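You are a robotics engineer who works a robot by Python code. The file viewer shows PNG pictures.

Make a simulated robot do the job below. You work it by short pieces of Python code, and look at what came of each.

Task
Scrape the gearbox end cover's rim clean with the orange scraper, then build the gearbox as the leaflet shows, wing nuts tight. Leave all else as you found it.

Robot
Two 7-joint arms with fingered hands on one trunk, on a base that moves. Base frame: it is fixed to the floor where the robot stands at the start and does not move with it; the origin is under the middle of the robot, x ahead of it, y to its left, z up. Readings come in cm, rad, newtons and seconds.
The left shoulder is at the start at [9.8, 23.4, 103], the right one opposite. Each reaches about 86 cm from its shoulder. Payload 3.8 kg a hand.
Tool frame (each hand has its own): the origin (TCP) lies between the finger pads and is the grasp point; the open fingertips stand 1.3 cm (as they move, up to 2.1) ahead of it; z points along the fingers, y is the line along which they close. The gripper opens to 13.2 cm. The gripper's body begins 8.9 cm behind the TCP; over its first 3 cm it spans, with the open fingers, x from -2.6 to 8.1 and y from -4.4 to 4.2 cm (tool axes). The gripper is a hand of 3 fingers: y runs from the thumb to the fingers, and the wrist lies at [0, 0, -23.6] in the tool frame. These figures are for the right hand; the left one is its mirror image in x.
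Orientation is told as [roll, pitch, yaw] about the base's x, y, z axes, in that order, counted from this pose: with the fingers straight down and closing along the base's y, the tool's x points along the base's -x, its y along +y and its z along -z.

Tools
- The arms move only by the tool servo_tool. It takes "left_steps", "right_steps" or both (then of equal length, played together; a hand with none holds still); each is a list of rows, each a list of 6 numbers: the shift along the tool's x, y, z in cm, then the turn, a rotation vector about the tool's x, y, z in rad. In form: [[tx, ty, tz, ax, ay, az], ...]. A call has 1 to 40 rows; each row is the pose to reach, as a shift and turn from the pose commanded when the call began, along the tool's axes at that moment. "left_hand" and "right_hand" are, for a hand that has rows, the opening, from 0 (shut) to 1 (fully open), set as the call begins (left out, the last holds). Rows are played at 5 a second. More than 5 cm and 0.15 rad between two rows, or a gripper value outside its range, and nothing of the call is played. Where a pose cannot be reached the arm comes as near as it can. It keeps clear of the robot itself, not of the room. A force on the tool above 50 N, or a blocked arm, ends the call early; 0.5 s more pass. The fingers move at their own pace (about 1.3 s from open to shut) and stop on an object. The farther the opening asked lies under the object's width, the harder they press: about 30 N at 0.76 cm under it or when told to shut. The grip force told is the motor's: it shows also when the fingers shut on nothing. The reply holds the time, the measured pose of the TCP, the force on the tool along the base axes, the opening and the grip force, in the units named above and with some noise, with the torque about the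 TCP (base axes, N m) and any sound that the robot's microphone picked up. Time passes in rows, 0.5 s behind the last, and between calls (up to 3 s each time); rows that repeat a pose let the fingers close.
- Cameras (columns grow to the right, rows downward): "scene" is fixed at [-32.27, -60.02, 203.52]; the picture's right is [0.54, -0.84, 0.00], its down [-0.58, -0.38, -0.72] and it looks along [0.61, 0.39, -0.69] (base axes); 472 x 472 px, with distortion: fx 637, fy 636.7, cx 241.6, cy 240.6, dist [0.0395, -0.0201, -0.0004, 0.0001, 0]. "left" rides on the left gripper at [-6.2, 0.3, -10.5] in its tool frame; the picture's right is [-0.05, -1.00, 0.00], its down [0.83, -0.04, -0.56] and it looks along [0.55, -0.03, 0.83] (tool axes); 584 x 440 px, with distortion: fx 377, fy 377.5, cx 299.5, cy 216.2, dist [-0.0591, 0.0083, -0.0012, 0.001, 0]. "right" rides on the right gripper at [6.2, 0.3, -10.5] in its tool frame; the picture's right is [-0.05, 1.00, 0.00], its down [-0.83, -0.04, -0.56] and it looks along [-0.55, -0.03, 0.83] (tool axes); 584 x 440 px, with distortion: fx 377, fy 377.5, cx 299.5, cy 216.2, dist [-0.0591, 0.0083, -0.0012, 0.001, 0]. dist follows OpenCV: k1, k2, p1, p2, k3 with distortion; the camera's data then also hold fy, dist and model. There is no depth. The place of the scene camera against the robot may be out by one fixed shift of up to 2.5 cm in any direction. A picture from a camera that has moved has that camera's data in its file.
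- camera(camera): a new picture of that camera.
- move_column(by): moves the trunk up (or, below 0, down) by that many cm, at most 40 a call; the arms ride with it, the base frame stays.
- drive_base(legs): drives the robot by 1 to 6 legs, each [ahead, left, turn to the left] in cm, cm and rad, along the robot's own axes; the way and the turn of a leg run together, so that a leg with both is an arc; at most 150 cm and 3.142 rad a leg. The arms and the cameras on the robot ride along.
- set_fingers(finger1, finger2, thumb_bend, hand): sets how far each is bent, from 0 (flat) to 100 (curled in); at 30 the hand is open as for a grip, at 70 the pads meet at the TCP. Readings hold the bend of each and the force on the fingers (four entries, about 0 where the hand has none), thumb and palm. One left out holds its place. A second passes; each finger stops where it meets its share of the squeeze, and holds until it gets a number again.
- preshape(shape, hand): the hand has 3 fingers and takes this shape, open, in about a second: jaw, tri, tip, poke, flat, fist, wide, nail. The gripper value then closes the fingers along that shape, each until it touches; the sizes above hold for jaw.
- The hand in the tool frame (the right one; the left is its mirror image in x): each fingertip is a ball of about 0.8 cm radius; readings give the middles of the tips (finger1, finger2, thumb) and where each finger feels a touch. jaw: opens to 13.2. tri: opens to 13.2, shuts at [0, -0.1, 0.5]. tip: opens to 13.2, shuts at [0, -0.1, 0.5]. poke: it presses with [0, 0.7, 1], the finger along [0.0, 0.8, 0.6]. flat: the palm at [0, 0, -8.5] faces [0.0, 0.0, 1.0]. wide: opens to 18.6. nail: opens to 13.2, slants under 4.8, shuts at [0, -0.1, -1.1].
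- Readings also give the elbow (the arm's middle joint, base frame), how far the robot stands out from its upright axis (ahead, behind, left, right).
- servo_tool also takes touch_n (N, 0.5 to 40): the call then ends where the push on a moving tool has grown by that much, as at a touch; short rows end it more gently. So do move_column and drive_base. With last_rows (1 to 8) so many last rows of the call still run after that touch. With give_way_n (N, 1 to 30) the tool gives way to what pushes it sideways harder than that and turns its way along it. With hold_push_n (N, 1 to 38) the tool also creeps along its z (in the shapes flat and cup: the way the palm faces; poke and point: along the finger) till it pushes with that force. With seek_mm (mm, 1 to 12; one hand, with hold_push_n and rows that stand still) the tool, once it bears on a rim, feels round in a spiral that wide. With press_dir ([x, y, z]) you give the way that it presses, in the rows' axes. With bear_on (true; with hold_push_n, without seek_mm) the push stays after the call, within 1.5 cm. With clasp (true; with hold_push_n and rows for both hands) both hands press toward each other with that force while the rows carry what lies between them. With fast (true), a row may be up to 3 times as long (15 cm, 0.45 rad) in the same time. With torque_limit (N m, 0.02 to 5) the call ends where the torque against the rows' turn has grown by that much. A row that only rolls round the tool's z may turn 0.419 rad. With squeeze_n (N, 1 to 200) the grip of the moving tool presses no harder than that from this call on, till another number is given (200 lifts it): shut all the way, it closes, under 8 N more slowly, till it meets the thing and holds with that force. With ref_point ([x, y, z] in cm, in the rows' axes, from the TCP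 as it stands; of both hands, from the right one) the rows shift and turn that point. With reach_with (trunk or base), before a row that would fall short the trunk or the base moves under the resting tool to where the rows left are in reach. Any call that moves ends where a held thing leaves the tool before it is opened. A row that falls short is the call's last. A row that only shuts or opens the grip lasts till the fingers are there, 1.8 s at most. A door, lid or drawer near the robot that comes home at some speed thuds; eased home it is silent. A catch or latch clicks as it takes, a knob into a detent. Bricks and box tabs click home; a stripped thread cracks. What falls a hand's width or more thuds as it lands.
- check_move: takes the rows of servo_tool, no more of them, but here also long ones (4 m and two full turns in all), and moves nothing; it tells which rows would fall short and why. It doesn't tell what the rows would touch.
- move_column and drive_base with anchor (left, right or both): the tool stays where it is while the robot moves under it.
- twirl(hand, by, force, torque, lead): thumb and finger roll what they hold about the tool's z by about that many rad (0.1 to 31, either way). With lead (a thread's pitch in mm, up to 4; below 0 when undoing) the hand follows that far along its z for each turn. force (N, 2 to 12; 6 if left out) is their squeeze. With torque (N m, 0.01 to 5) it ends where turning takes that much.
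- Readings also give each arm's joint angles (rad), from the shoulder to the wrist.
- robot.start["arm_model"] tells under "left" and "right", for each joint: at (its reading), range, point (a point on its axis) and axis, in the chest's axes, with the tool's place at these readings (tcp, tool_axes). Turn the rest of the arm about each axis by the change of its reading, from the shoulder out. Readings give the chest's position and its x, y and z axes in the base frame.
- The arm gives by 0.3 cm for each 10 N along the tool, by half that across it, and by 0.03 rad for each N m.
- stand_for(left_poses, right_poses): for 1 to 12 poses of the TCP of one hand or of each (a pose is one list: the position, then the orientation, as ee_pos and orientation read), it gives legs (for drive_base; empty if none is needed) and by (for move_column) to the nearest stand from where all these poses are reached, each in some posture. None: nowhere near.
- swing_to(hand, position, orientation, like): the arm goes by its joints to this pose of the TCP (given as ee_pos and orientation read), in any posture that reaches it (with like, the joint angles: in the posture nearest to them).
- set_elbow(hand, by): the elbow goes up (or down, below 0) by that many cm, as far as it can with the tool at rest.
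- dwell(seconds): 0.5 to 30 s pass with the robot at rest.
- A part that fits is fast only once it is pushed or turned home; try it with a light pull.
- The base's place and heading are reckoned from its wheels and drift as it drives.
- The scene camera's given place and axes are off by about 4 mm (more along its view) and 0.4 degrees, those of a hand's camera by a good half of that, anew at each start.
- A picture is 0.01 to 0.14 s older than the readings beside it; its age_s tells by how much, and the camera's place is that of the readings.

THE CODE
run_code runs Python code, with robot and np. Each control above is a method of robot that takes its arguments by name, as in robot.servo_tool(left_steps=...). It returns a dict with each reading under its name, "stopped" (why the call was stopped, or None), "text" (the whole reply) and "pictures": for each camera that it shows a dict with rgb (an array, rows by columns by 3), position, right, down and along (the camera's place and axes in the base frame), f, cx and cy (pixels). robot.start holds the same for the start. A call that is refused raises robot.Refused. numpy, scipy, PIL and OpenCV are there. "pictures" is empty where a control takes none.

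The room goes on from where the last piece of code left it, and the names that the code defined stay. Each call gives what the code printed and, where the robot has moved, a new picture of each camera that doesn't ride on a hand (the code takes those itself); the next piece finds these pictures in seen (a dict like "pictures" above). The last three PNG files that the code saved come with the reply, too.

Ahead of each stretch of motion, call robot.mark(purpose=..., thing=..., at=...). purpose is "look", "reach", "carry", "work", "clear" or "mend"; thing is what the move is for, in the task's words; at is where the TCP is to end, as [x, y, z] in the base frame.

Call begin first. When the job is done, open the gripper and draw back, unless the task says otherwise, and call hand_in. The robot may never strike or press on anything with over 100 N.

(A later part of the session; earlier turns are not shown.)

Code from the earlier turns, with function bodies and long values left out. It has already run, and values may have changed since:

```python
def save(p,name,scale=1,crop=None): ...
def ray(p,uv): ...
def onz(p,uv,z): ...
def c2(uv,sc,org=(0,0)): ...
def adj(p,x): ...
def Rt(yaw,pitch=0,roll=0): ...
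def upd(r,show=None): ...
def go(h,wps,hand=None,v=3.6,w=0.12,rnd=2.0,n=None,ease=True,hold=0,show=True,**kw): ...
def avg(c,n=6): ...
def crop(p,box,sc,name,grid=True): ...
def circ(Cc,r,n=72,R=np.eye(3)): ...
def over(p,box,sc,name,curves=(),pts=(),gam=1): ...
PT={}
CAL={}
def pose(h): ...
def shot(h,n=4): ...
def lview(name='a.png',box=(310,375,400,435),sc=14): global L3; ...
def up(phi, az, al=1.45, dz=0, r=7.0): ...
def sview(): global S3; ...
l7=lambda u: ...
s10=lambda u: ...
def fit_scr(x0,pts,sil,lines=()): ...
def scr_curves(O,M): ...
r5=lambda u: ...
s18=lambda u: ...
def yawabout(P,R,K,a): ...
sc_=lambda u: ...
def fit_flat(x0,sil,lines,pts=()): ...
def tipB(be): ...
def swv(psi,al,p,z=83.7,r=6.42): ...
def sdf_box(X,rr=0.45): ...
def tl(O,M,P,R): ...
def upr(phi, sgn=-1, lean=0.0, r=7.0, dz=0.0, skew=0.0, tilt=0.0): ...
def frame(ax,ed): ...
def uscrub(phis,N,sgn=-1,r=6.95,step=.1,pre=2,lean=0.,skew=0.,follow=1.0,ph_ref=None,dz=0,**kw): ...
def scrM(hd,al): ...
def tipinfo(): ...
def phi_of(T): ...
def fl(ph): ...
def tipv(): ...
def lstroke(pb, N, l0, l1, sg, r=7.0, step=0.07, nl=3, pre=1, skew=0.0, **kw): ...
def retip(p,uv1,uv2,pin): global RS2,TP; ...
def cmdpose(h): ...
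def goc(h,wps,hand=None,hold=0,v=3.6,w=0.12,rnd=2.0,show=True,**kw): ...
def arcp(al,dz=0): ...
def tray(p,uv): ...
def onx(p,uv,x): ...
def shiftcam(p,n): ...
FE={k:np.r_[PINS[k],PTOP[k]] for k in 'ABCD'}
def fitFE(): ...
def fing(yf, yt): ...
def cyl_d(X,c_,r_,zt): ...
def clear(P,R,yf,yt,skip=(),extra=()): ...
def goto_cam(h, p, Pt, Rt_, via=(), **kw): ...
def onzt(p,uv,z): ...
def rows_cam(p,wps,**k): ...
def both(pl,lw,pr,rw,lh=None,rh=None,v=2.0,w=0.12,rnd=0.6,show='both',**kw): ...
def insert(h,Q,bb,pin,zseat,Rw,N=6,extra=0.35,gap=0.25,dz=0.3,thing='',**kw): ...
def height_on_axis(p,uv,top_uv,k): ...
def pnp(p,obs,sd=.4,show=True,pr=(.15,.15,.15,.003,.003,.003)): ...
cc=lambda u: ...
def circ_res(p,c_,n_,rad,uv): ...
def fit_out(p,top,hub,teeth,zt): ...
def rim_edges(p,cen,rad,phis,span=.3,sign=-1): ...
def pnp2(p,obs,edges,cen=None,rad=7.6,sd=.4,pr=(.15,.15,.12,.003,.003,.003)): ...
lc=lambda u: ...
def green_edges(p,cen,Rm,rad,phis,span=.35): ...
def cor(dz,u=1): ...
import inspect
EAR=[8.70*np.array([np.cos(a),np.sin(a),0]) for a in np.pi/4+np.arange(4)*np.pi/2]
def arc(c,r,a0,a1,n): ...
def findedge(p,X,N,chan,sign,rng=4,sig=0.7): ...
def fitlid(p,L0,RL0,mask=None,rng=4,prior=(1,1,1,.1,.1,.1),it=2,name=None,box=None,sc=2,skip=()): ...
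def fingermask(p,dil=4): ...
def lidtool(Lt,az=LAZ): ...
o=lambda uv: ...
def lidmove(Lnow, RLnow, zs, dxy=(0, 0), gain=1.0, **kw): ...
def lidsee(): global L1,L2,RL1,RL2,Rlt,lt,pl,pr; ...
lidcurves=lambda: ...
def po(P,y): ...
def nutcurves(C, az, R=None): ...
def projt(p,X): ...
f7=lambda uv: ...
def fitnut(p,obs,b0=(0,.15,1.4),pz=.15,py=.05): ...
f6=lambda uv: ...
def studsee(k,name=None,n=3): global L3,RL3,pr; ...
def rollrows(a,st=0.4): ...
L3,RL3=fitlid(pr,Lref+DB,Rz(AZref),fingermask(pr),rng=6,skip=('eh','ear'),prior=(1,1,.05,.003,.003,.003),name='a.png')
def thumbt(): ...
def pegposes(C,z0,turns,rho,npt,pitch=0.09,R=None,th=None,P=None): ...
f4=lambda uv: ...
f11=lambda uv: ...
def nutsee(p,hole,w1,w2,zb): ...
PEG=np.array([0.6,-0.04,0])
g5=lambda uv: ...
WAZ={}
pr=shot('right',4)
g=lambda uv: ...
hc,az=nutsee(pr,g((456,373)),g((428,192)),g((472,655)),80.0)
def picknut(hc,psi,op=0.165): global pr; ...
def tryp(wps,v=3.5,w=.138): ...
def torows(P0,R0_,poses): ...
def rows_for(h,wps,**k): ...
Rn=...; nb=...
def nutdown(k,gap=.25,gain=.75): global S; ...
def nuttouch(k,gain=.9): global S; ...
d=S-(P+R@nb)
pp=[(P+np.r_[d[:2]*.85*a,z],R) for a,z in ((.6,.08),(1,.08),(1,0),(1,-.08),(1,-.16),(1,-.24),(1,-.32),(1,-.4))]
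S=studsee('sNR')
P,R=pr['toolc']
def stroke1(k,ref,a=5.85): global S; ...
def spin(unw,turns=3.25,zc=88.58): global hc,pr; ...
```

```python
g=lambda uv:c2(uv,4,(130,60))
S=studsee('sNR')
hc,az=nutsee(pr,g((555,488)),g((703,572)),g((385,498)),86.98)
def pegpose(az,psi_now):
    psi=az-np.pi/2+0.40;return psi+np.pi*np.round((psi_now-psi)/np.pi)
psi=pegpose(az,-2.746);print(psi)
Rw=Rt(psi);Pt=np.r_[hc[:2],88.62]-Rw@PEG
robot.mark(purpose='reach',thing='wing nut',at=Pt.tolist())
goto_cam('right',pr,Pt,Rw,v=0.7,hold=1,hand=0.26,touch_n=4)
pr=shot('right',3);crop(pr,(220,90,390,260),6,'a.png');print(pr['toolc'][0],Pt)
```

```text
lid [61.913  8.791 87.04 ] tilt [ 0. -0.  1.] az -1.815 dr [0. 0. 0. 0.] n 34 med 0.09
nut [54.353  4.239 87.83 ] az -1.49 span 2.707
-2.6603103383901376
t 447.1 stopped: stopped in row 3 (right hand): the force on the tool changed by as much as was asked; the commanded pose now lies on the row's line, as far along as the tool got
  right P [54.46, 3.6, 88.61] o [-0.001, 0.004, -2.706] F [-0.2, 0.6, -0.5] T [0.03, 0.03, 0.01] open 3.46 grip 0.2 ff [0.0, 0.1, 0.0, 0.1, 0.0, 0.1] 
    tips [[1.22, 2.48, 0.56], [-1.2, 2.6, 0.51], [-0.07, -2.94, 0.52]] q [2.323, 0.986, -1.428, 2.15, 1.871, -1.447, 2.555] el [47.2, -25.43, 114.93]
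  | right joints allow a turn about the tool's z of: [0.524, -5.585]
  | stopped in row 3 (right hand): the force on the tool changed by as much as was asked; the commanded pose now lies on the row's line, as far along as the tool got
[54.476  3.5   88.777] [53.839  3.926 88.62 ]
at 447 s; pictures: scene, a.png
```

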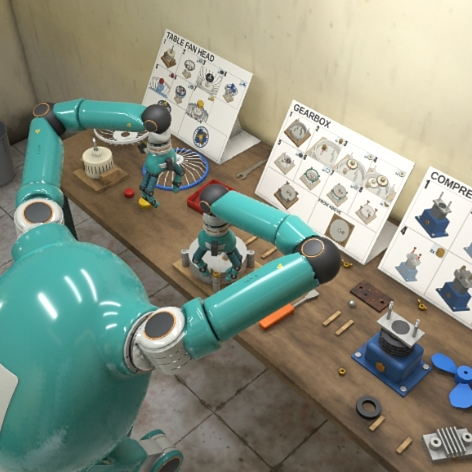

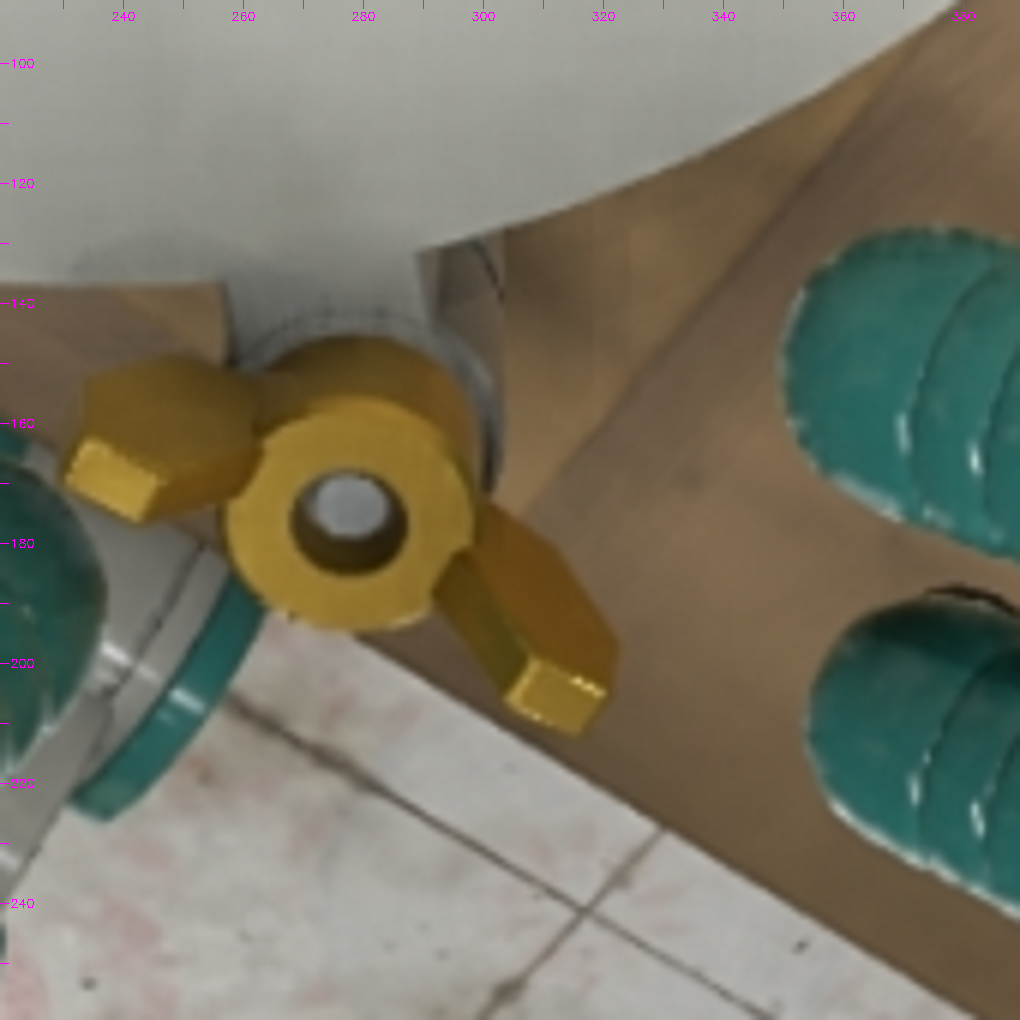

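```python
g=lambda uv:c2(uv,6,(220,90))
hc,az=nutsee(pr,g((349,523)),g((556,697)),g((117,481)),86.98)
def regrip(hc,psi,z=88.6,op=0.33,pre=2):
    global pr
    P,R=pr['toolc'];psi0=np.arctan2(-R[1,0],-R[0,0]);a=-((psi-psi0)%(2*np.pi))
    ref=np.r_[(R.T@(hc-P))[:2],0];d=np.r_[ref[:2]-PEG[:2],P[2]-z]
    rows=[list(d*(i+1)/pre)+[0,0,0] for i in range(pre)]+[list(d)+[0,0,r_[5]] for r_ in rollrows(a)];rows+=[rows[-1]]
    robot.mark(purpose='work',thing='wing nut',at=(np.r_[hc[:2],z]-Rt(psi)@PEG).tolist())
    upd(robot.servo_tool(right_steps=[[float(x) for x in r_] for r_ in rows],right_hand=op,ref_point=PEG.tolist()),'right')
    pr=shot('right',3);crop(pr,(220,90,390,260),6,'a.png');print(pr['toolc'][0])
psi=pegpose(az,0.3);print(psi)
regrip(hc,psi)
```

```text
nut [54.265  4.262 87.83 ] az -1.706 span 2.703
0.2652773250923217
Traceback (most recent call last):
  File "code206", line 12, in <module>
    regrip(hc,psi)
    ~~~~~~^^^^^^^^
  File "code206", line 9, in regrip
    upd(robot.servo_tool(right_steps=[[float(x) for x in r_] for r_ in rows],right_hand=op,ref_point=PEG.tolist()),'right')
        ~~~~~~~~~~~~~~~~^^^^^^^^^^^^^^^^^^^^^^^^^^^^^^^^^^^^^^^^^^^^^^^^^^^^^^^^^^^^^^^^^^^^^^^^^^^^^^^^^^^^^^^^^^
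Refused: row 4 steps farther than a row can; nothing moved
at 447 s; pictures: scene
```

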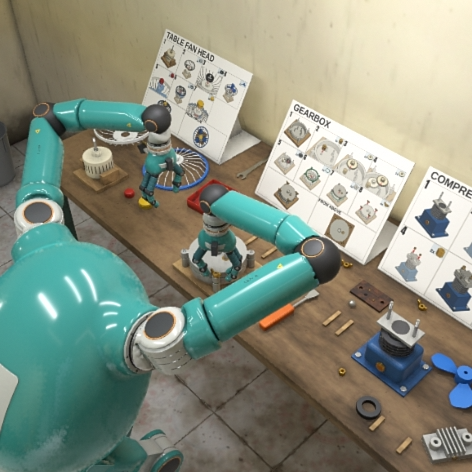

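```python
def regrip(hc,psi,z=88.6,op=0.33,pre=2):
    global pr
    P,R=pr['toolc'];psi0=np.arctan2(-R[1,0],-R[0,0]);a=-((psi-psi0)%(2*np.pi))
    Pt=np.r_[hc[:2],z]-Rt(psi)@PEG;d1=R.T@(Pt-P);d0=R.T@(np.r_[hc[:2],z]-P)
    rr=rollrows(a);n=len(rr);dd=d1-d0;L=np.linalg.norm(dd);d0=d1-dd*min(1,0.07*n/L)
    rows=[list(d0*(i+1)/pre)+[0,0,0] for i in range(pre)]+[list(d0+(d1-d0)*(i+1)/n)+[0,0,r_[5]] for i,r_ in enumerate(rr)];rows+=[rows[-1]]
    robot.mark(purpose='work',thing='wing nut',at=Pt.tolist())
    upd(robot.servo_tool(right_steps=[[float(x) for x in r_] for r_ in rows],right_hand=op),'right')
    pr=shot('right',3);crop(pr,(220,90,390,260),6,'a.png');print(pr['toolc'][0],Pt)
regrip(hc,psi,z=88.65)
```

```text
t 449.9 stopped: None
  right P [54.8, 4.22, 88.42] o [0.001, -0.001, 0.27] F [-0.4, -0.4, 1.0] T [0.03, 0.0, 0.01] open 4.36 grip 0.0 ff [0.1, 0.1, 0.0, 0.1, 0.1, 0.1] 
    tips [[1.25, 3.06, 0.47], [-1.18, 2.97, 0.46], [-0.04, -3.01, 0.49]] q [2.117, 0.904, -1.192, 2.122, 1.784, -1.632, -0.365] el [49.29, -24.89, 109.65]
  | right joints allow a turn about the tool's z of: [3.491, -2.618]
[54.807  4.364 88.498] [54.833  4.458 88.65 ]
at 450 s; pictures: scene, a.png
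```

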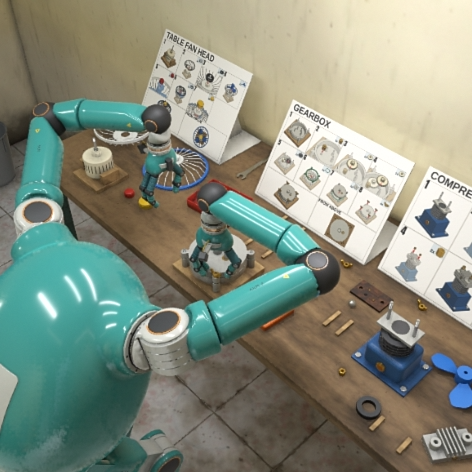

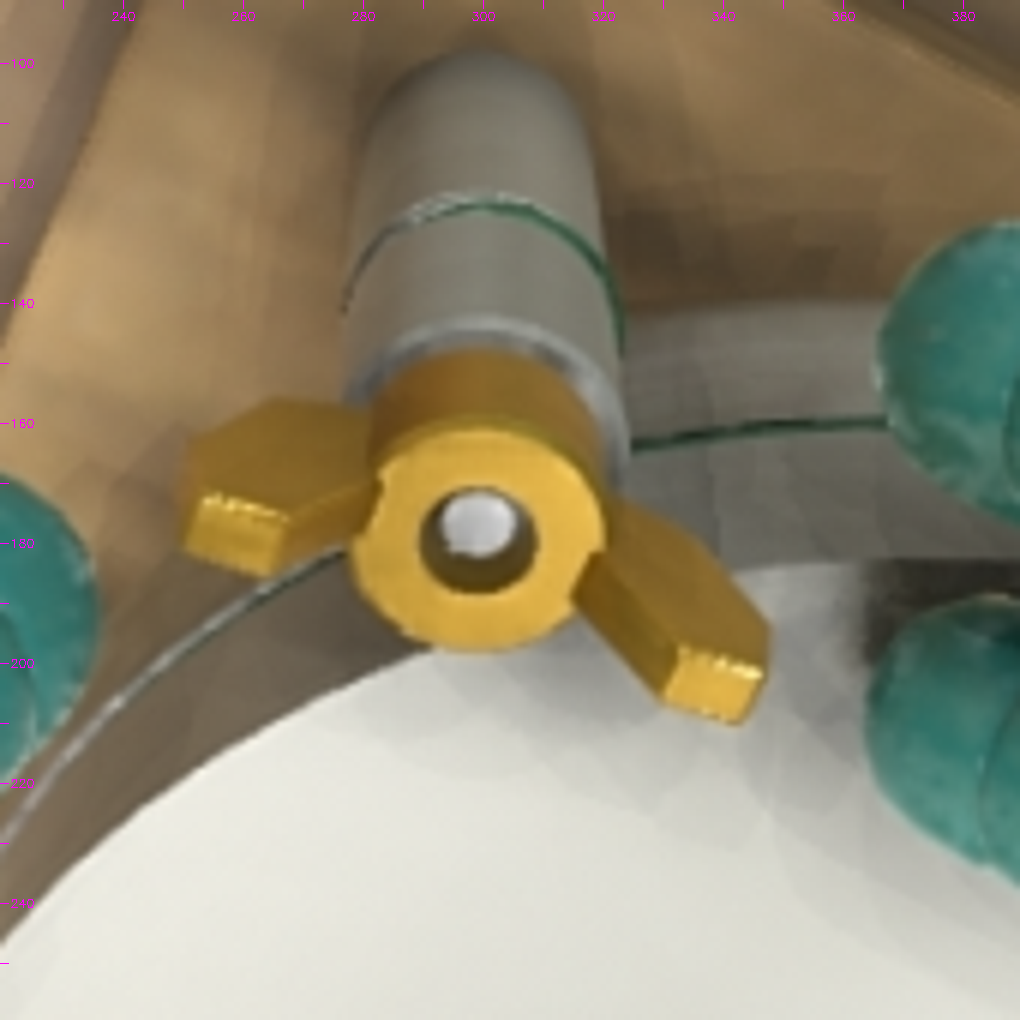

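```python
hc,az=nutsee(pr,g((478,541)),g((713,687)),g((237,536)),86.98)
def snug(hc,dz=0.0,step=.06,n=37,tl=0.3):
    global pr
    P,R=pr['toolc'];d=R.T@(hc-P)-PEG;d*=.8;d[2]=-dz;print(d)
    rows=[list(d)+[0,0,0]]*3+[list(d)+[0,0,step*i] for i in range(1,n+1)]
    robot.mark(purpose='work',thing='wing nut',at=P.tolist())
    r=upd(robot.servo_tool(right_steps=[[float(x) for x in r_] for r_ in rows],right_hand=0.087,ref_point=PEG.tolist(),torque_limit=tl),'right')
    pr=shot('right',3);crop(pr,(220,90,390,260),6,'a.png');print(pr['toolc'][0]);print([l for l in r['text'].split('\n') if 'sound' in l.lower() or 'hear' in l.lower() or 'micro' in l.lower()])
snug(hc,dz=.15)
```

```text
nut [54.7    4.294 87.83 ] az 1.439 span 2.703
[-0.382  0.    -0.15 ]
t 458.4 stopped: None
  right P [54.27, 3.75, 88.78] o [0.005, 0.004, -1.948] F [-1.6, -2.4, 7.7] T [0.01, 0.03, 0.15] open 1.1 grip 1.0 ff [0.0, 0.0, 0.0, 0.0, 0.1, 0.0] 
    tips [[1.21, 1.19, 0.4], [-1.14, 1.03, 0.43], [0.07, -1.22, 0.24]] q [2.269, 0.97, -1.349, 2.152, 1.854, -1.506, 1.826] el [47.67, -25.24, 113.47]
  | right joints allow a turn about the tool's z of: [1.222, -4.887]
[54.257  3.799 88.857]
[]
at 458 s; pictures: scene, a.png
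```

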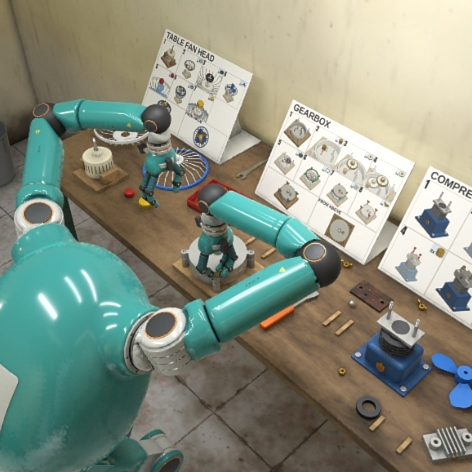

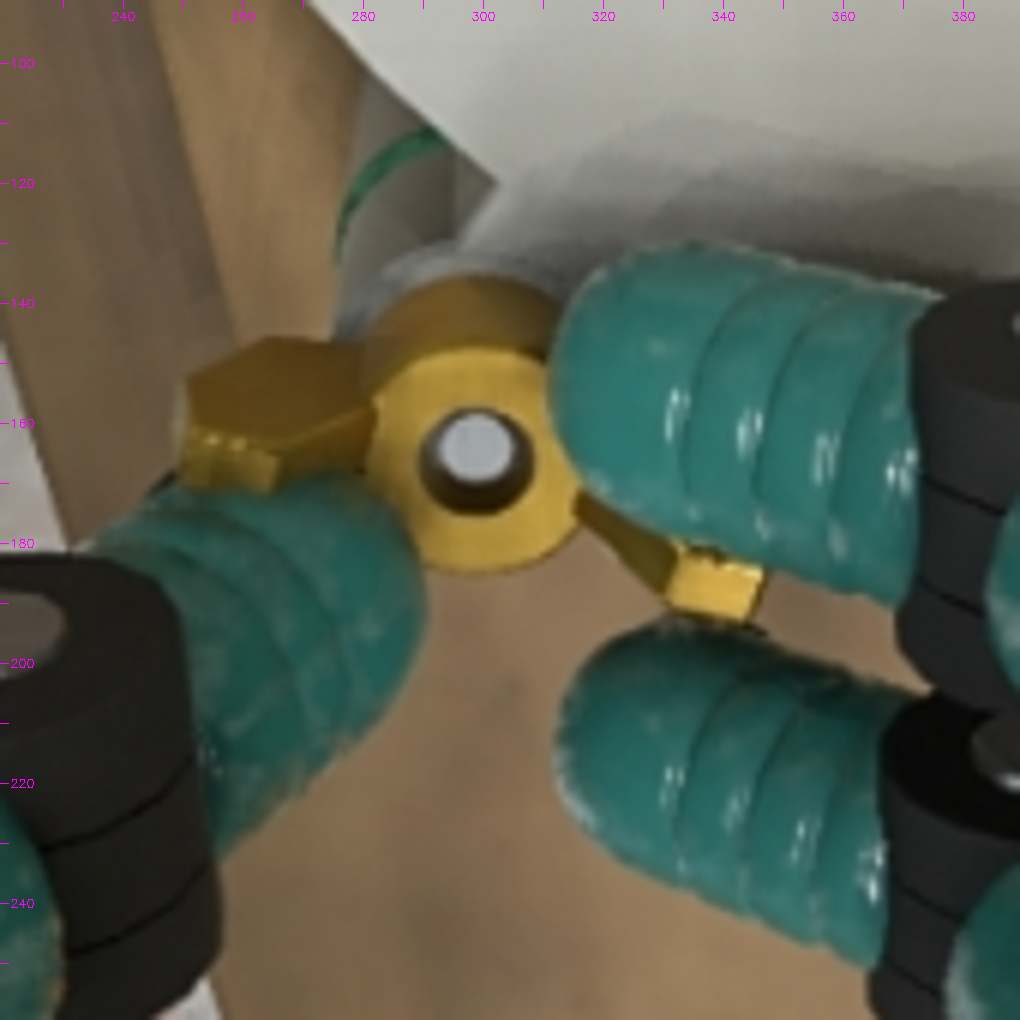

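```python
rows=[[0,0,-.12,0,0,.045*i] for i in range(1,26)]
r=upd(robot.servo_tool(right_steps=rows,ref_point=PEG.tolist(),torque_limit=0.28),'right')
pr=shot('right',3);crop(pr,(220,90,390,260),6,'a.png');print(pr['toolc'][0]);print([l for l in r['text'].split('\n') if 'touch' in l or 'bend' in l])
```

```text
t 462.4 stopped: stopped in row 16 (right hand): the torque grew by the amount asked; the commanded pose is now the measured one
  right P [53.91, 4.08, 88.95] o [-0.002, 0.005, -2.602] F [-0.1, 0.2, 0.4] T [-0.01, -0.03, 0.07] open 0.92 grip 3.1 ff [0.0, 0.1, 0.0, 0.0, 0.0, 0.1] 
    tips [[1.14, 1.08, 0.47], [-1.24, 1.09, 0.43], [0.07, -1.22, 0.24]] q [2.311, 0.974, -1.405, 2.159, 1.871, -1.457, 2.475] el [47.38, -25.35, 115.03]
  | right joints allow a turn about the tool's z of: [0.524, -5.585]
  | stopped in row 16 (right hand): the torque grew by the amount asked; the commanded pose is now the measured one
[54.077  3.997 88.923]
['left_bend: [52.0, 52.0, 52.0]', 'right_bend: [68.0, 68.0, 67.0]']
at 462 s; pictures: scene, a.png
```

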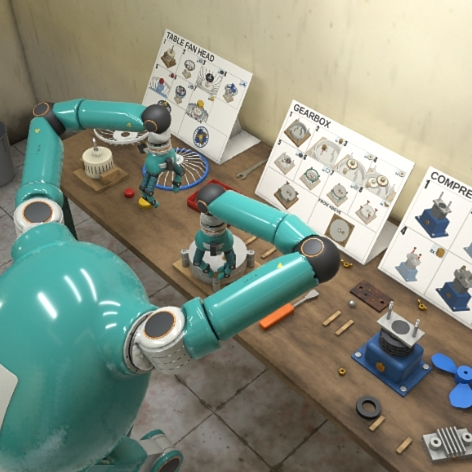

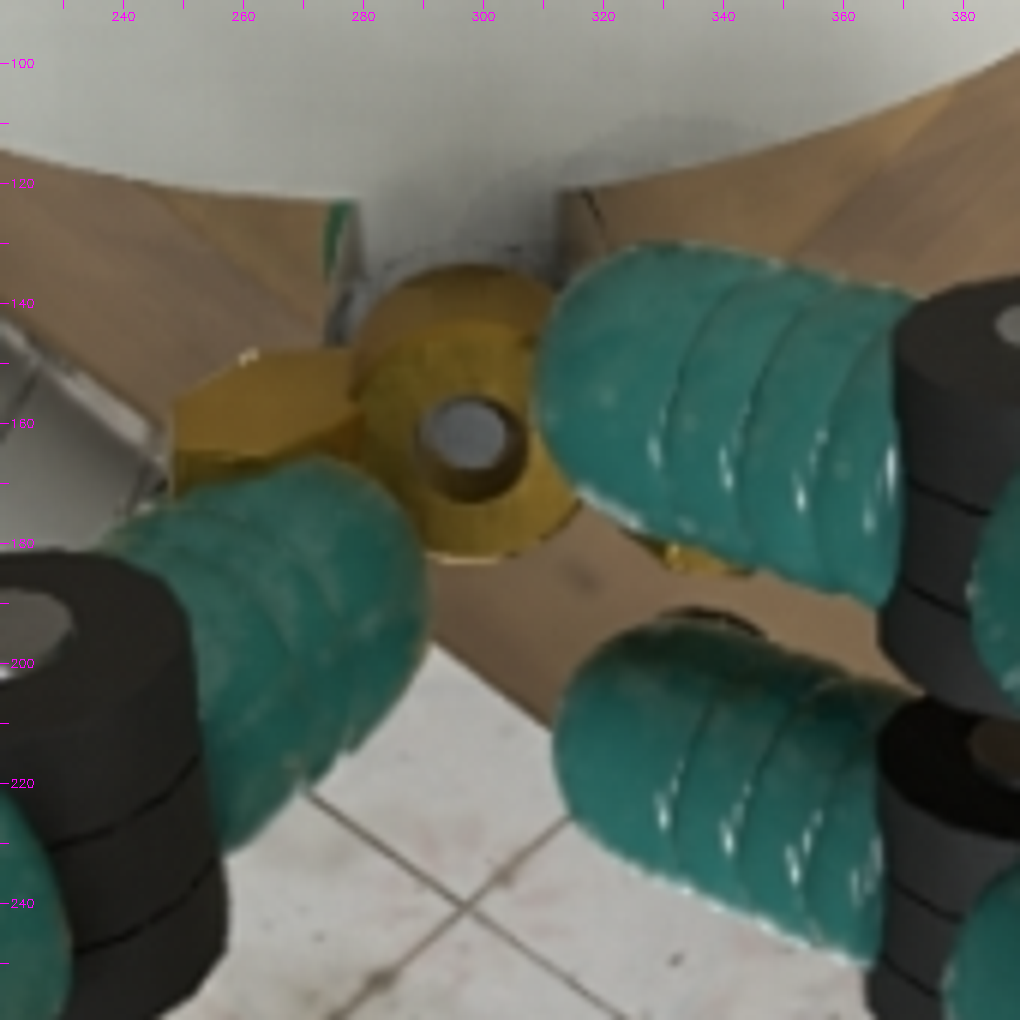

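```python
hc,az=nutsee(pr,g((471,449)),g((715,555)),g((222,478)),86.98)
rows=[[0,0,0.03,0,0,.03*i] for i in range(1,16)]
r=upd(robot.servo_tool(right_steps=rows,ref_point=PEG.tolist(),torque_limit=0.36),'right')
pr=shot('right',3);crop(pr,(220,90,390,260),6,'a.png');print(pr['toolc'][0])
```

```text
nut [54.464  4.303 87.83 ] az -1.254 span 2.704
t 463.1 stopped: stopped in row 2 (right hand): the torque grew by the amount asked; the commanded pose is now the measured one
  right P [53.89, 4.08, 88.92] o [-0.002, 0.008, -2.599] F [0.9, -0.9, -0.5] T [0.0, -0.05, 0.07] open 1.08 grip 1.8 ff [0.0, 0.0, 0.0, 0.1, 0.1, 0.1] 
    tips [[1.18, 1.18, 0.38], [-1.24, 1.25, 0.51], [-0.05, -1.29, 0.26]] q [2.309, 0.974, -1.403, 2.162, 1.869, -1.457, 2.475] el [47.44, -25.47, 114.9]
  | right joints allow a turn about the tool's z of: [0.524, -5.585]
  | stopped in row 2 (right hand): the torque grew by the amount asked; the commanded pose is now the measured one
[54.026  3.984 88.87 ]
at 463 s; pictures: scene, a.png
```

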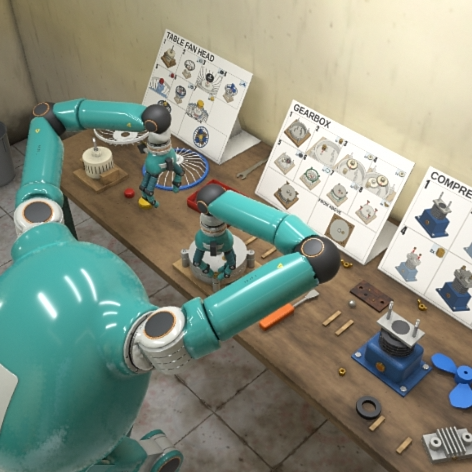

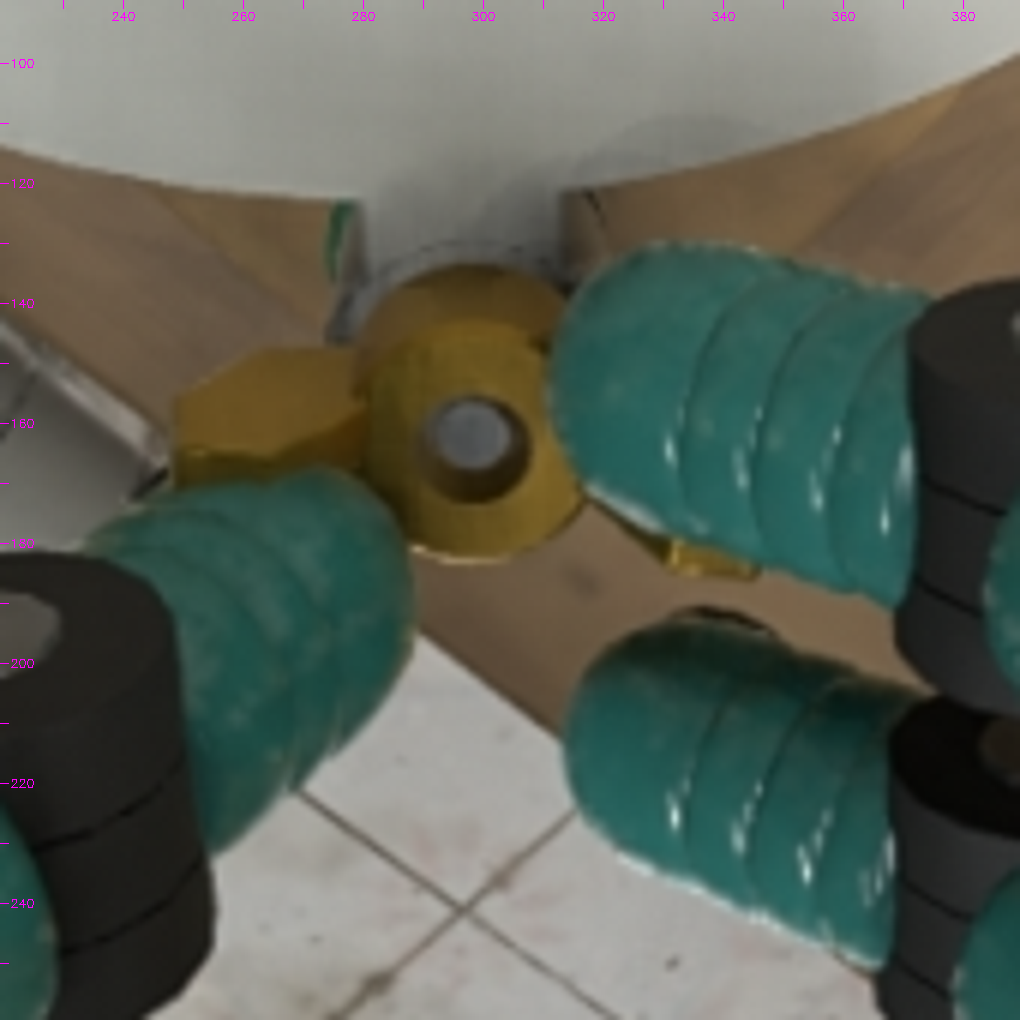

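```python
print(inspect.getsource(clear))
ps=adj(avg('scene',8),CAL['scene']);crop(ps,(240,85,472,340),4,'a.png')
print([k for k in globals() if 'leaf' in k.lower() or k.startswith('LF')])
```

```text
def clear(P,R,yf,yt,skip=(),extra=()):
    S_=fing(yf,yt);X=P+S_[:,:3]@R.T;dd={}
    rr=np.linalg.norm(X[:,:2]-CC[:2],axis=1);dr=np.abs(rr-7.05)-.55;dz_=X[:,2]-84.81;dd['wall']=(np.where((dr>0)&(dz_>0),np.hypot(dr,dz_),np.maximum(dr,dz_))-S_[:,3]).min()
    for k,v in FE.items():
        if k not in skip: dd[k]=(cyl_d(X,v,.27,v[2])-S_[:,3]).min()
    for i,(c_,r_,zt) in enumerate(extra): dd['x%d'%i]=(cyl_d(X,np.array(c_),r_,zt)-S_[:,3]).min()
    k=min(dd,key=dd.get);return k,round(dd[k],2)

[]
at 463 s; pictures: a.png
```

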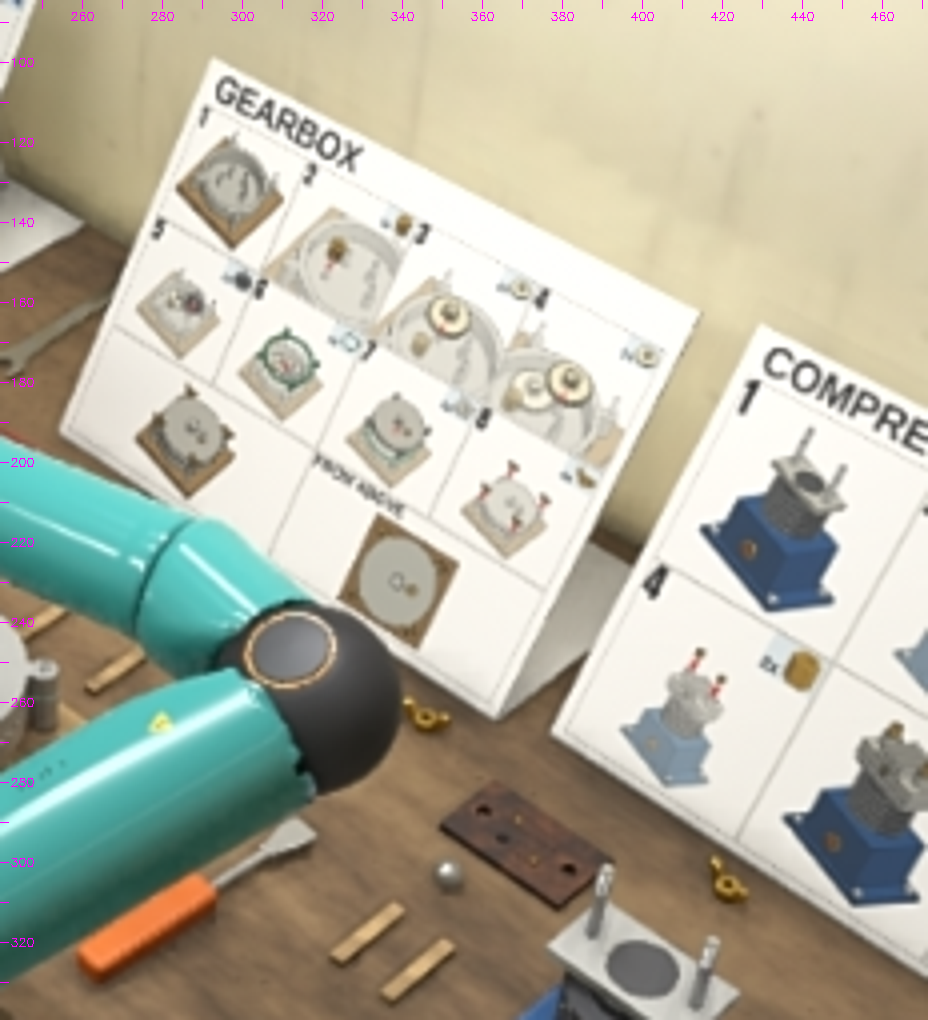

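```python
g4=lambda uv:c2(uv,4,(240,85))
A_=onz(ps,g4((60,432)),80);B_=onz(ps,g4((496,718)),80);u_=(A_-B_)/np.linalg.norm(A_-B_);print(A_,B_)
def topc(uv,F):
    o_,d_=ray(ps,g4(uv));t=((F-o_)@u_)/(d_@u_);return o_+t*d_
n_=np.array([u_[1],-u_[0],0])
for uv,F in(((212,58),A_),((699,314),B_),((761,323),onz(ps,g4((552,734)),80))):
    T=topc(uv,F);print(T,(T-F)@n_,T[2]-80,np.arctan2((T-F)@n_,T[2]-80))
C_=onz(ps,g4((552,734)),80);D_=onz(ps,g4((928,976)),80);print(C_,D_,(C_-B_)@n_,(D_-B_)@n_)
def leafclear(P,R,yf,yt,F,lean=.33):
    S_=fing(yf,yt);X=P+S_[:,:3]@R.T;nn=-n_*np.cos(lean)+np.array([0,0,np.sin(lean)]);d=(X-F)@nn-S_[:,3];k=np.argmin(d);return round(d[k],2),S_[k].round(1)
for k,F in(('W2',B_),('W3',D_)):
    for psi in(WAZ[k],WAZ[k]-np.pi):
        R_=Rt(psi);P_=np.r_[PT[k][:2],81.4]-R_@np.array([0,.2,0]);print(k,round(psi,2),leafclear(P_,R_,1.9,-2.0,F),leafclear(P_,R_,1.1,-1.2,F))
```

```text
[94.671 17.393 80.   ] [ 84.562 -23.256  80.   ]
[109.079  13.81  106.107] 14.846942163478966 26.106784312622423 0.5170871765930678
[ 99.04  -26.857 105.921] 14.919449476840997 25.92072146232431 0.5222700738546644
[ 99.588 -30.613 106.364] 14.839611666095498 26.36352780036715 0.5126812218192591
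[ 85.187 -27.031  80.   ] [ 78.486 -54.512  80.   ] 1.5176242428141187 1.6472905761921577
W2 1.56 (np.float64(0.76), array([ 0. , -4.2, -4.4,  0.9])) (np.float64(0.76), array([ 0. , -4.2, -4.4,  0.9]))
W2 -1.58 (np.float64(0.34), array([-1.2,  4.8, -4.4,  0.9])) (np.float64(0.72), array([-1.2,  4.4, -4.4,  0.9]))
W3 1.04 (np.float64(0.16), array([ 0. , -4.2, -4.4,  0.9])) (np.float64(0.16), array([ 0. , -4.2, -4.4,  0.9]))
W3 -2.1 (np.float64(-0.32), array([ 1.2,  4.8, -4.4,  0.9])) (np.float64(0.05), array([ 1.2,  4.4, -4.4,  0.9]))
at 463 s; pictures: none, as the robot has not moved
```

```python
for k,F in(('W2',B_),('W3',D_)):
    for psi in(WAZ[k],WAZ[k]-np.pi):
        R_=Rt(psi);P_=np.r_[PT[k][:2],81.4]-R_@np.array([0,.2,0]);print(k,round(psi,2),leafclear(P_,R_,1.8,1.9,F,.52),leafclear(P_,R_,1.1,1.2,F,.52))
P,R=pose('right');Rp=Rt(WAZ['W2']);Pp=np.r_[PT['W2'][:2],81.45]-Rp@np.array([0,.2,0])
for psi in (WAZ['W2'],WAZ['W2']-np.pi):
    Rp=Rt(psi);Pp=np.r_[PT['W2'][:2],81.45]-Rp@np.array([0,.2,0]);y0=-2.6
    wps=[(P+[0,0,4.5],Rt(y0+.12*(psi-y0))),(np.array([64,-9,93]),Rt(y0+.5*(psi-y0))),(Pp+[-3,1,6],Rt(y0+.88*(psi-y0))),(Pp+[0,0,2.2],Rp),(Pp,Rp)]
    tryp(wps)
```

```text
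W2 1.56 (np.float64(1.09), array([ 0. , -3.2, -1.4,  0.9])) (np.float64(1.56), array([ 0. , -2.7, -1.4,  0.9]))
W2 -1.58 (np.float64(1.25), array([-1.2,  3.1, -1.4,  0.9])) (np.float64(1.72), array([-1.2,  2.6, -1.4,  0.9]))
W3 1.04 (np.float64(0.53), array([ 0. , -3.2, -1.4,  0.9])) (np.float64(0.99), array([ 0. , -2.7, -1.4,  0.9]))
W3 -2.1 (np.float64(0.63), array([ 1.2,  3.1, -1.4,  0.9])) (np.float64(1.09), array([ 1.2,  2.6, -1.4,  0.9]))
33 every row is in reach
16 every row is in reach
at 463 s; pictures: scene
```

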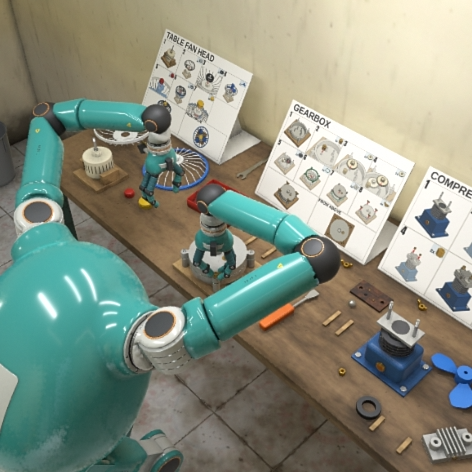

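```python
psi=WAZ['W2'];Rp=Rt(psi);Pp=np.r_[PT['W2'][:2],81.45]-Rp@np.array([0,.2,0]);y0=-2.6
wps=[(P+[0,0,4.0],Rt(y0+.2)),(np.array([64,-9,93]),Rt(y0+.48*(psi-y0))),(Pp+[-2.5,1,7],Rt(y0+.88*(psi-y0))),(Pp+[-.2,0,2.2],Rp)]
robot.mark(purpose='clear',thing='wing nut',at=(P+[0,0,4]).tolist())
go('right',[(P+[0,0,1.5],R)],hand=0.165,v=1.5,ease=False,show=False) if False else None
rows=rows_for('right',[(P+[0,0,2.0],R)]+wps,v=3.0,w=.14,rnd=1.0);print(len(rows))
robot.mark(purpose='reach',thing='wing nut',at=Pp.tolist())
upd(robot.servo_tool(right_steps=rows+[rows[-1]]*2,right_hand=0.17),'right')
pr=shot('right',4);print(pr['toolc'][0],Pp)
over(pr,(230,100,370,240),7,'a.png',curves=nutcurves(np.r_[PT['W2'][:2],80],WAZ['W2']));save(pr,'r.png',2)
```

```text
33
t 470.3 stopped: None
  right P [81.12, -19.77, 83.72] o [0.002, 0.0, 1.553] F [0.0, 0.3, -0.4] T [-0.01, -0.01, 0.0] open 2.16 grip 0.0 ff [0.1, 0.0, 0.1, 0.0, 0.0, 0.0] 
    tips [[1.13, 1.94, 0.56], [-1.24, 1.92, 0.53], [-0.1, -1.98, 0.4]] q [2.023, 0.763, -1.225, 0.712, 1.536, -1.644, -2.96] el [51.18, -21.9, 105.28]
  | right joints allow a turn about the tool's z of: [5.934, 0.0]
[ 81.069 -19.959  83.663] [ 81.51  -19.483  81.45 ]
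at 470 s; pictures: scene, a.png, r.png
```

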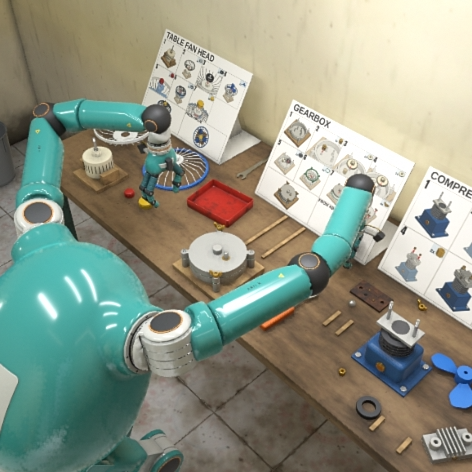

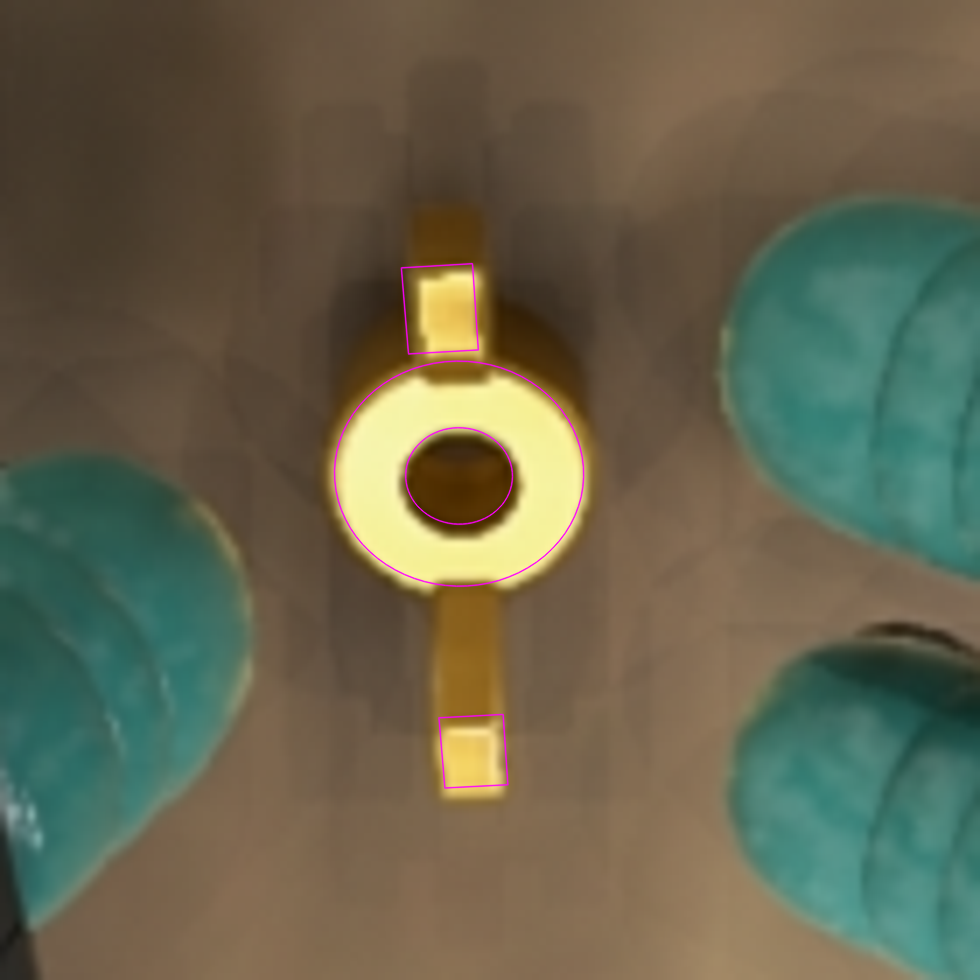

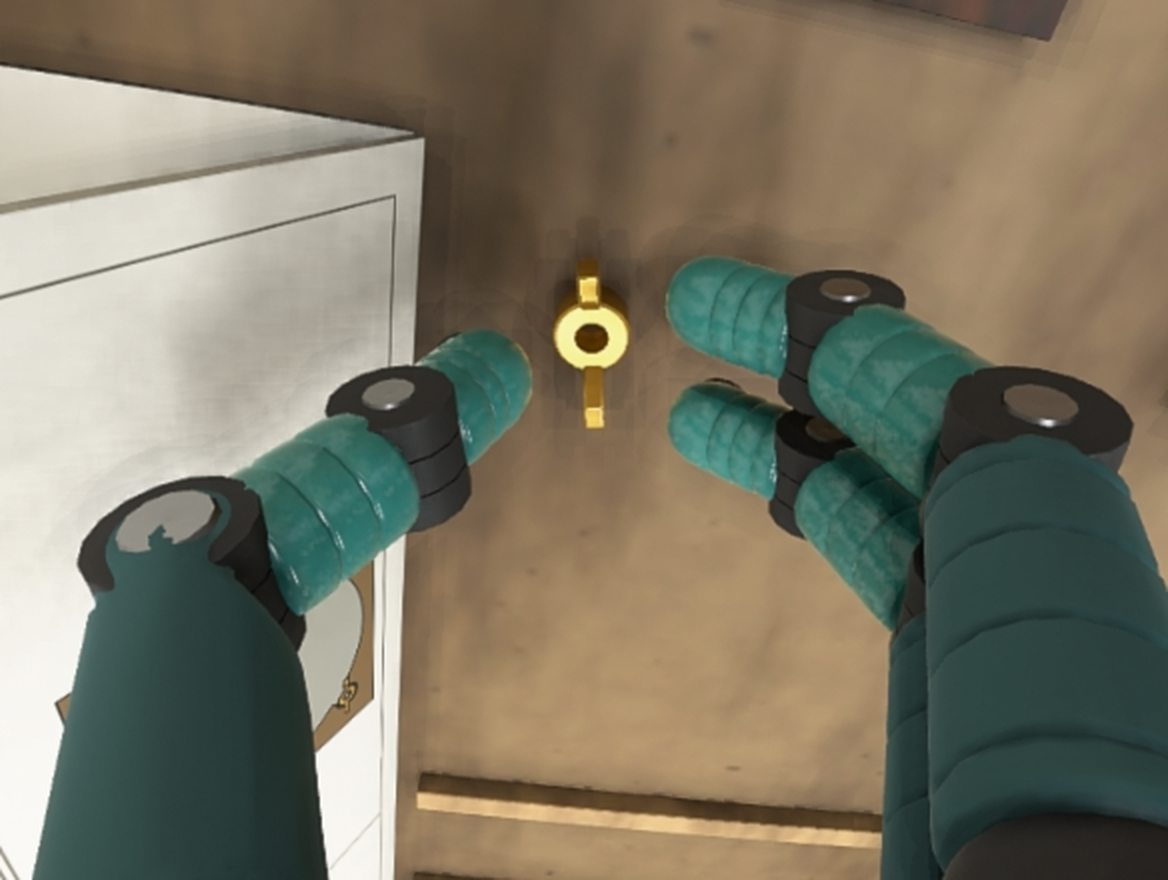

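```python
g=lambda uv:c2(uv,7,(230,100))
hc,az=nutsee(pr,g((461,484)),g((473,762)),g((449,311)),80.0)
P,R=pr['toolc'];Rp=Rt(min(az,1.555));Pp=np.r_[hc[:2],81.3]-Rp@np.array([0,0.2,0])
hc2=hc.copy();hc2[:2]-=0.2*(Pp-P)[:2]
picknut(hc2,min(az,1.555),op=0.17)
```

```text
nut [ 81.3   -19.431  80.85 ] az 1.545 span 2.728
t 472.2 stopped: stopped in row 5 (right hand): the force on the tool changed by as much as was asked; the commanded pose now lies on the row's line, as far along as the tool got
  right P [81.39, -19.46, 81.53] o [0.001, -0.001, 1.544] F [0.2, 0.6, -0.1] T [-0.02, 0.03, -0.02] open 2.18 grip 0.0 ff [0.3, 0.0, 0.1, 0.0, 0.1, 0.1] 
    tips [[1.24, 1.95, 0.55], [-1.24, 1.92, 0.53], [-0.1, -1.98, 0.4]] q [1.993, 0.735, -1.222, 0.688, 1.522, -1.611, -2.953] el [51.48, -21.27, 104.24]
  | right joints allow a turn about the tool's z of: [5.934, 0.0]
  | stopped in row 5 (right hand): the force on the tool changed by as much as was asked; the commanded pose now lies on the row's line, as far along as the tool got
t 473.3 stopped: None
  right P [81.4, -19.46, 81.58] o [0.001, -0.001, 1.544] F [0.4, 0.3, 0.0] T [0.02, 0.01, -0.02] open 0.37 grip 6.8 ff [2.2, 1.6, 0.1, 0.1, 4.5, 0.0] 
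    tips [[1.23, 1.08, 0.53], [-1.22, 0.96, 0.7], [0.01, -1.27, 0.49]] q [1.995, 0.735, -1.222, 0.688, 1.522, -1.613, -2.953] el [51.69, -21.33, 104.03]
  | right joints allow a turn about the tool's z of: [5.934, 0.0]
[ 81.426 -19.473  81.595] [ 81.414 -19.541  81.3  ]
at 473 s; pictures: scene, a.png
```

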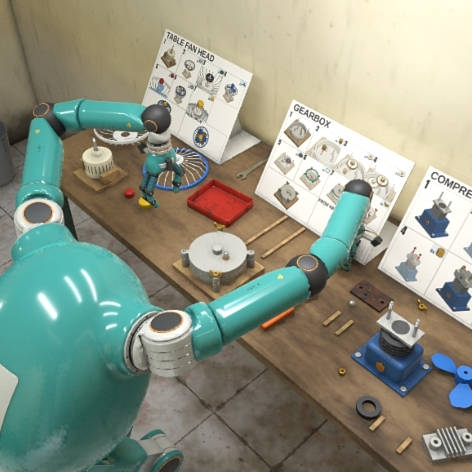

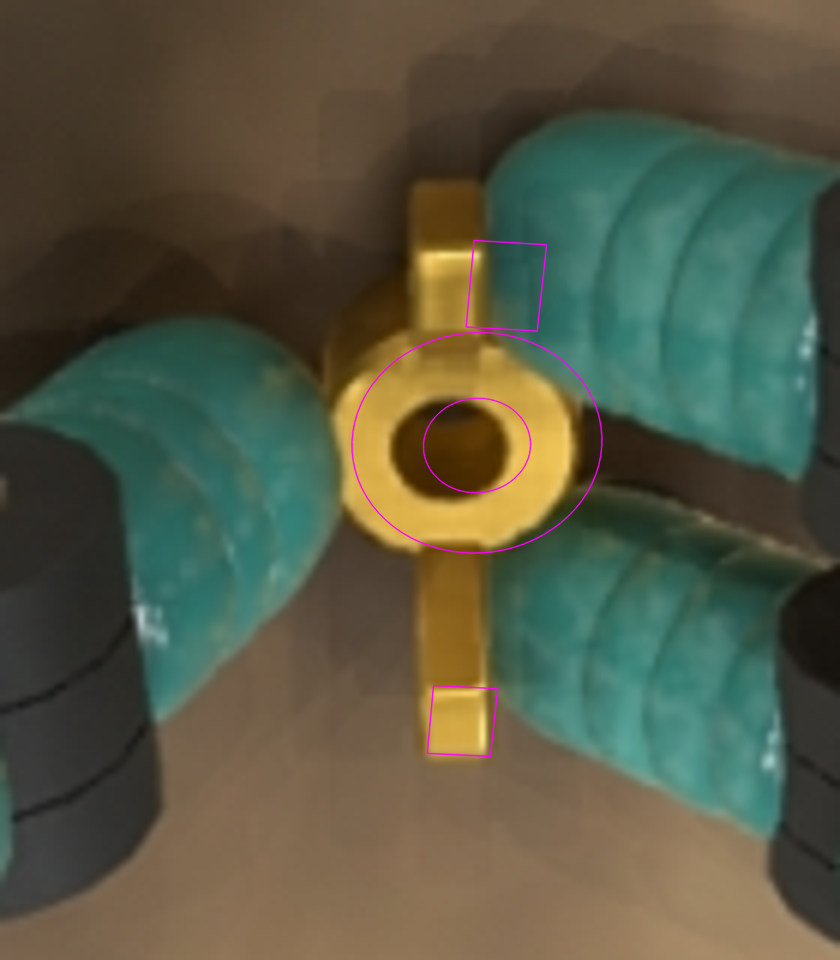

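```python
nb,Rn=fitnut(pr,{k:f6(v) for k,v in dict(hc=(451,451),uo=(449,253),ui=(450,338),li=(456,692),lo=(457,757),ul=(448,184)).items()},b0=(0,.15,1.5))
P,R=pose('right');Rs=Rt(2.65);Ps=np.r_[FE['sNL'][:2],87.65+1.0]-Rs@nb
wps=[(P+[-.4,0,5],Rt(1.53)),(np.array([73,-8,93]),Rt(1.8)),(Ps+[1.5,-3,2.6],Rt(2.55)),(Ps,Rs)]
tryp(wps)
robot.mark(purpose='carry',thing='wing nut',at=(Ps-[0,0,1.2]).tolist())
go('right',wps,v=3.3,w=.13,rnd=1.3,hold=2)
S=studsee('sNL','b.png',n=4);P,R=pr['toolc'];print('nut - stud',P+R@nb-S)
over(pr,(230,110,370,270),6,'a.png',curves=nutcurves(P+R@nb,0,R@Rn)+[circ(S,.27),circ(L3+RL3@EAR[2],.88)])
```

```text
nut bottom [-0.117  0.141  1.571] rot [-0.002  0.002  0.029] res [ 0.1  0.3 -0.   0.1  0.  -0.1 -0.  -0.1 -0.   0.  -0.1 -0.2  0.1  0. ]
17 every row is in reach
t 477.6 stopped: None
  right P [57.68, 16.18, 90.1] o [0.0, 0.001, 2.652] F [0.2, 0.3, -0.3] T [0.01, 0.02, -0.05] open 0.58 grip 7.4 ff [4.2, 3.5, 0.1, 0.0, 7.4, 0.2] 
    tips [[1.2, 0.97, 0.49], [-1.17, 0.96, 0.48], [-0.03, -1.2, 0.43]] q [2.204, 0.518, -1.173, 1.784, 1.74, -1.7, -2.681] el [53.75, -13.32, 109.12]
  | right joints allow a turn about the tool's z of: [6.109, -0.349]
lid [61.964  8.826 86.897] tilt [-0.  0.  1.] az -1.815 dr [0. 0. 0. 0.] n 23 med 0.09
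nut - stud [ 0.09  -0.209  0.814]
at 478 s; pictures: scene, b.png, a.png
```

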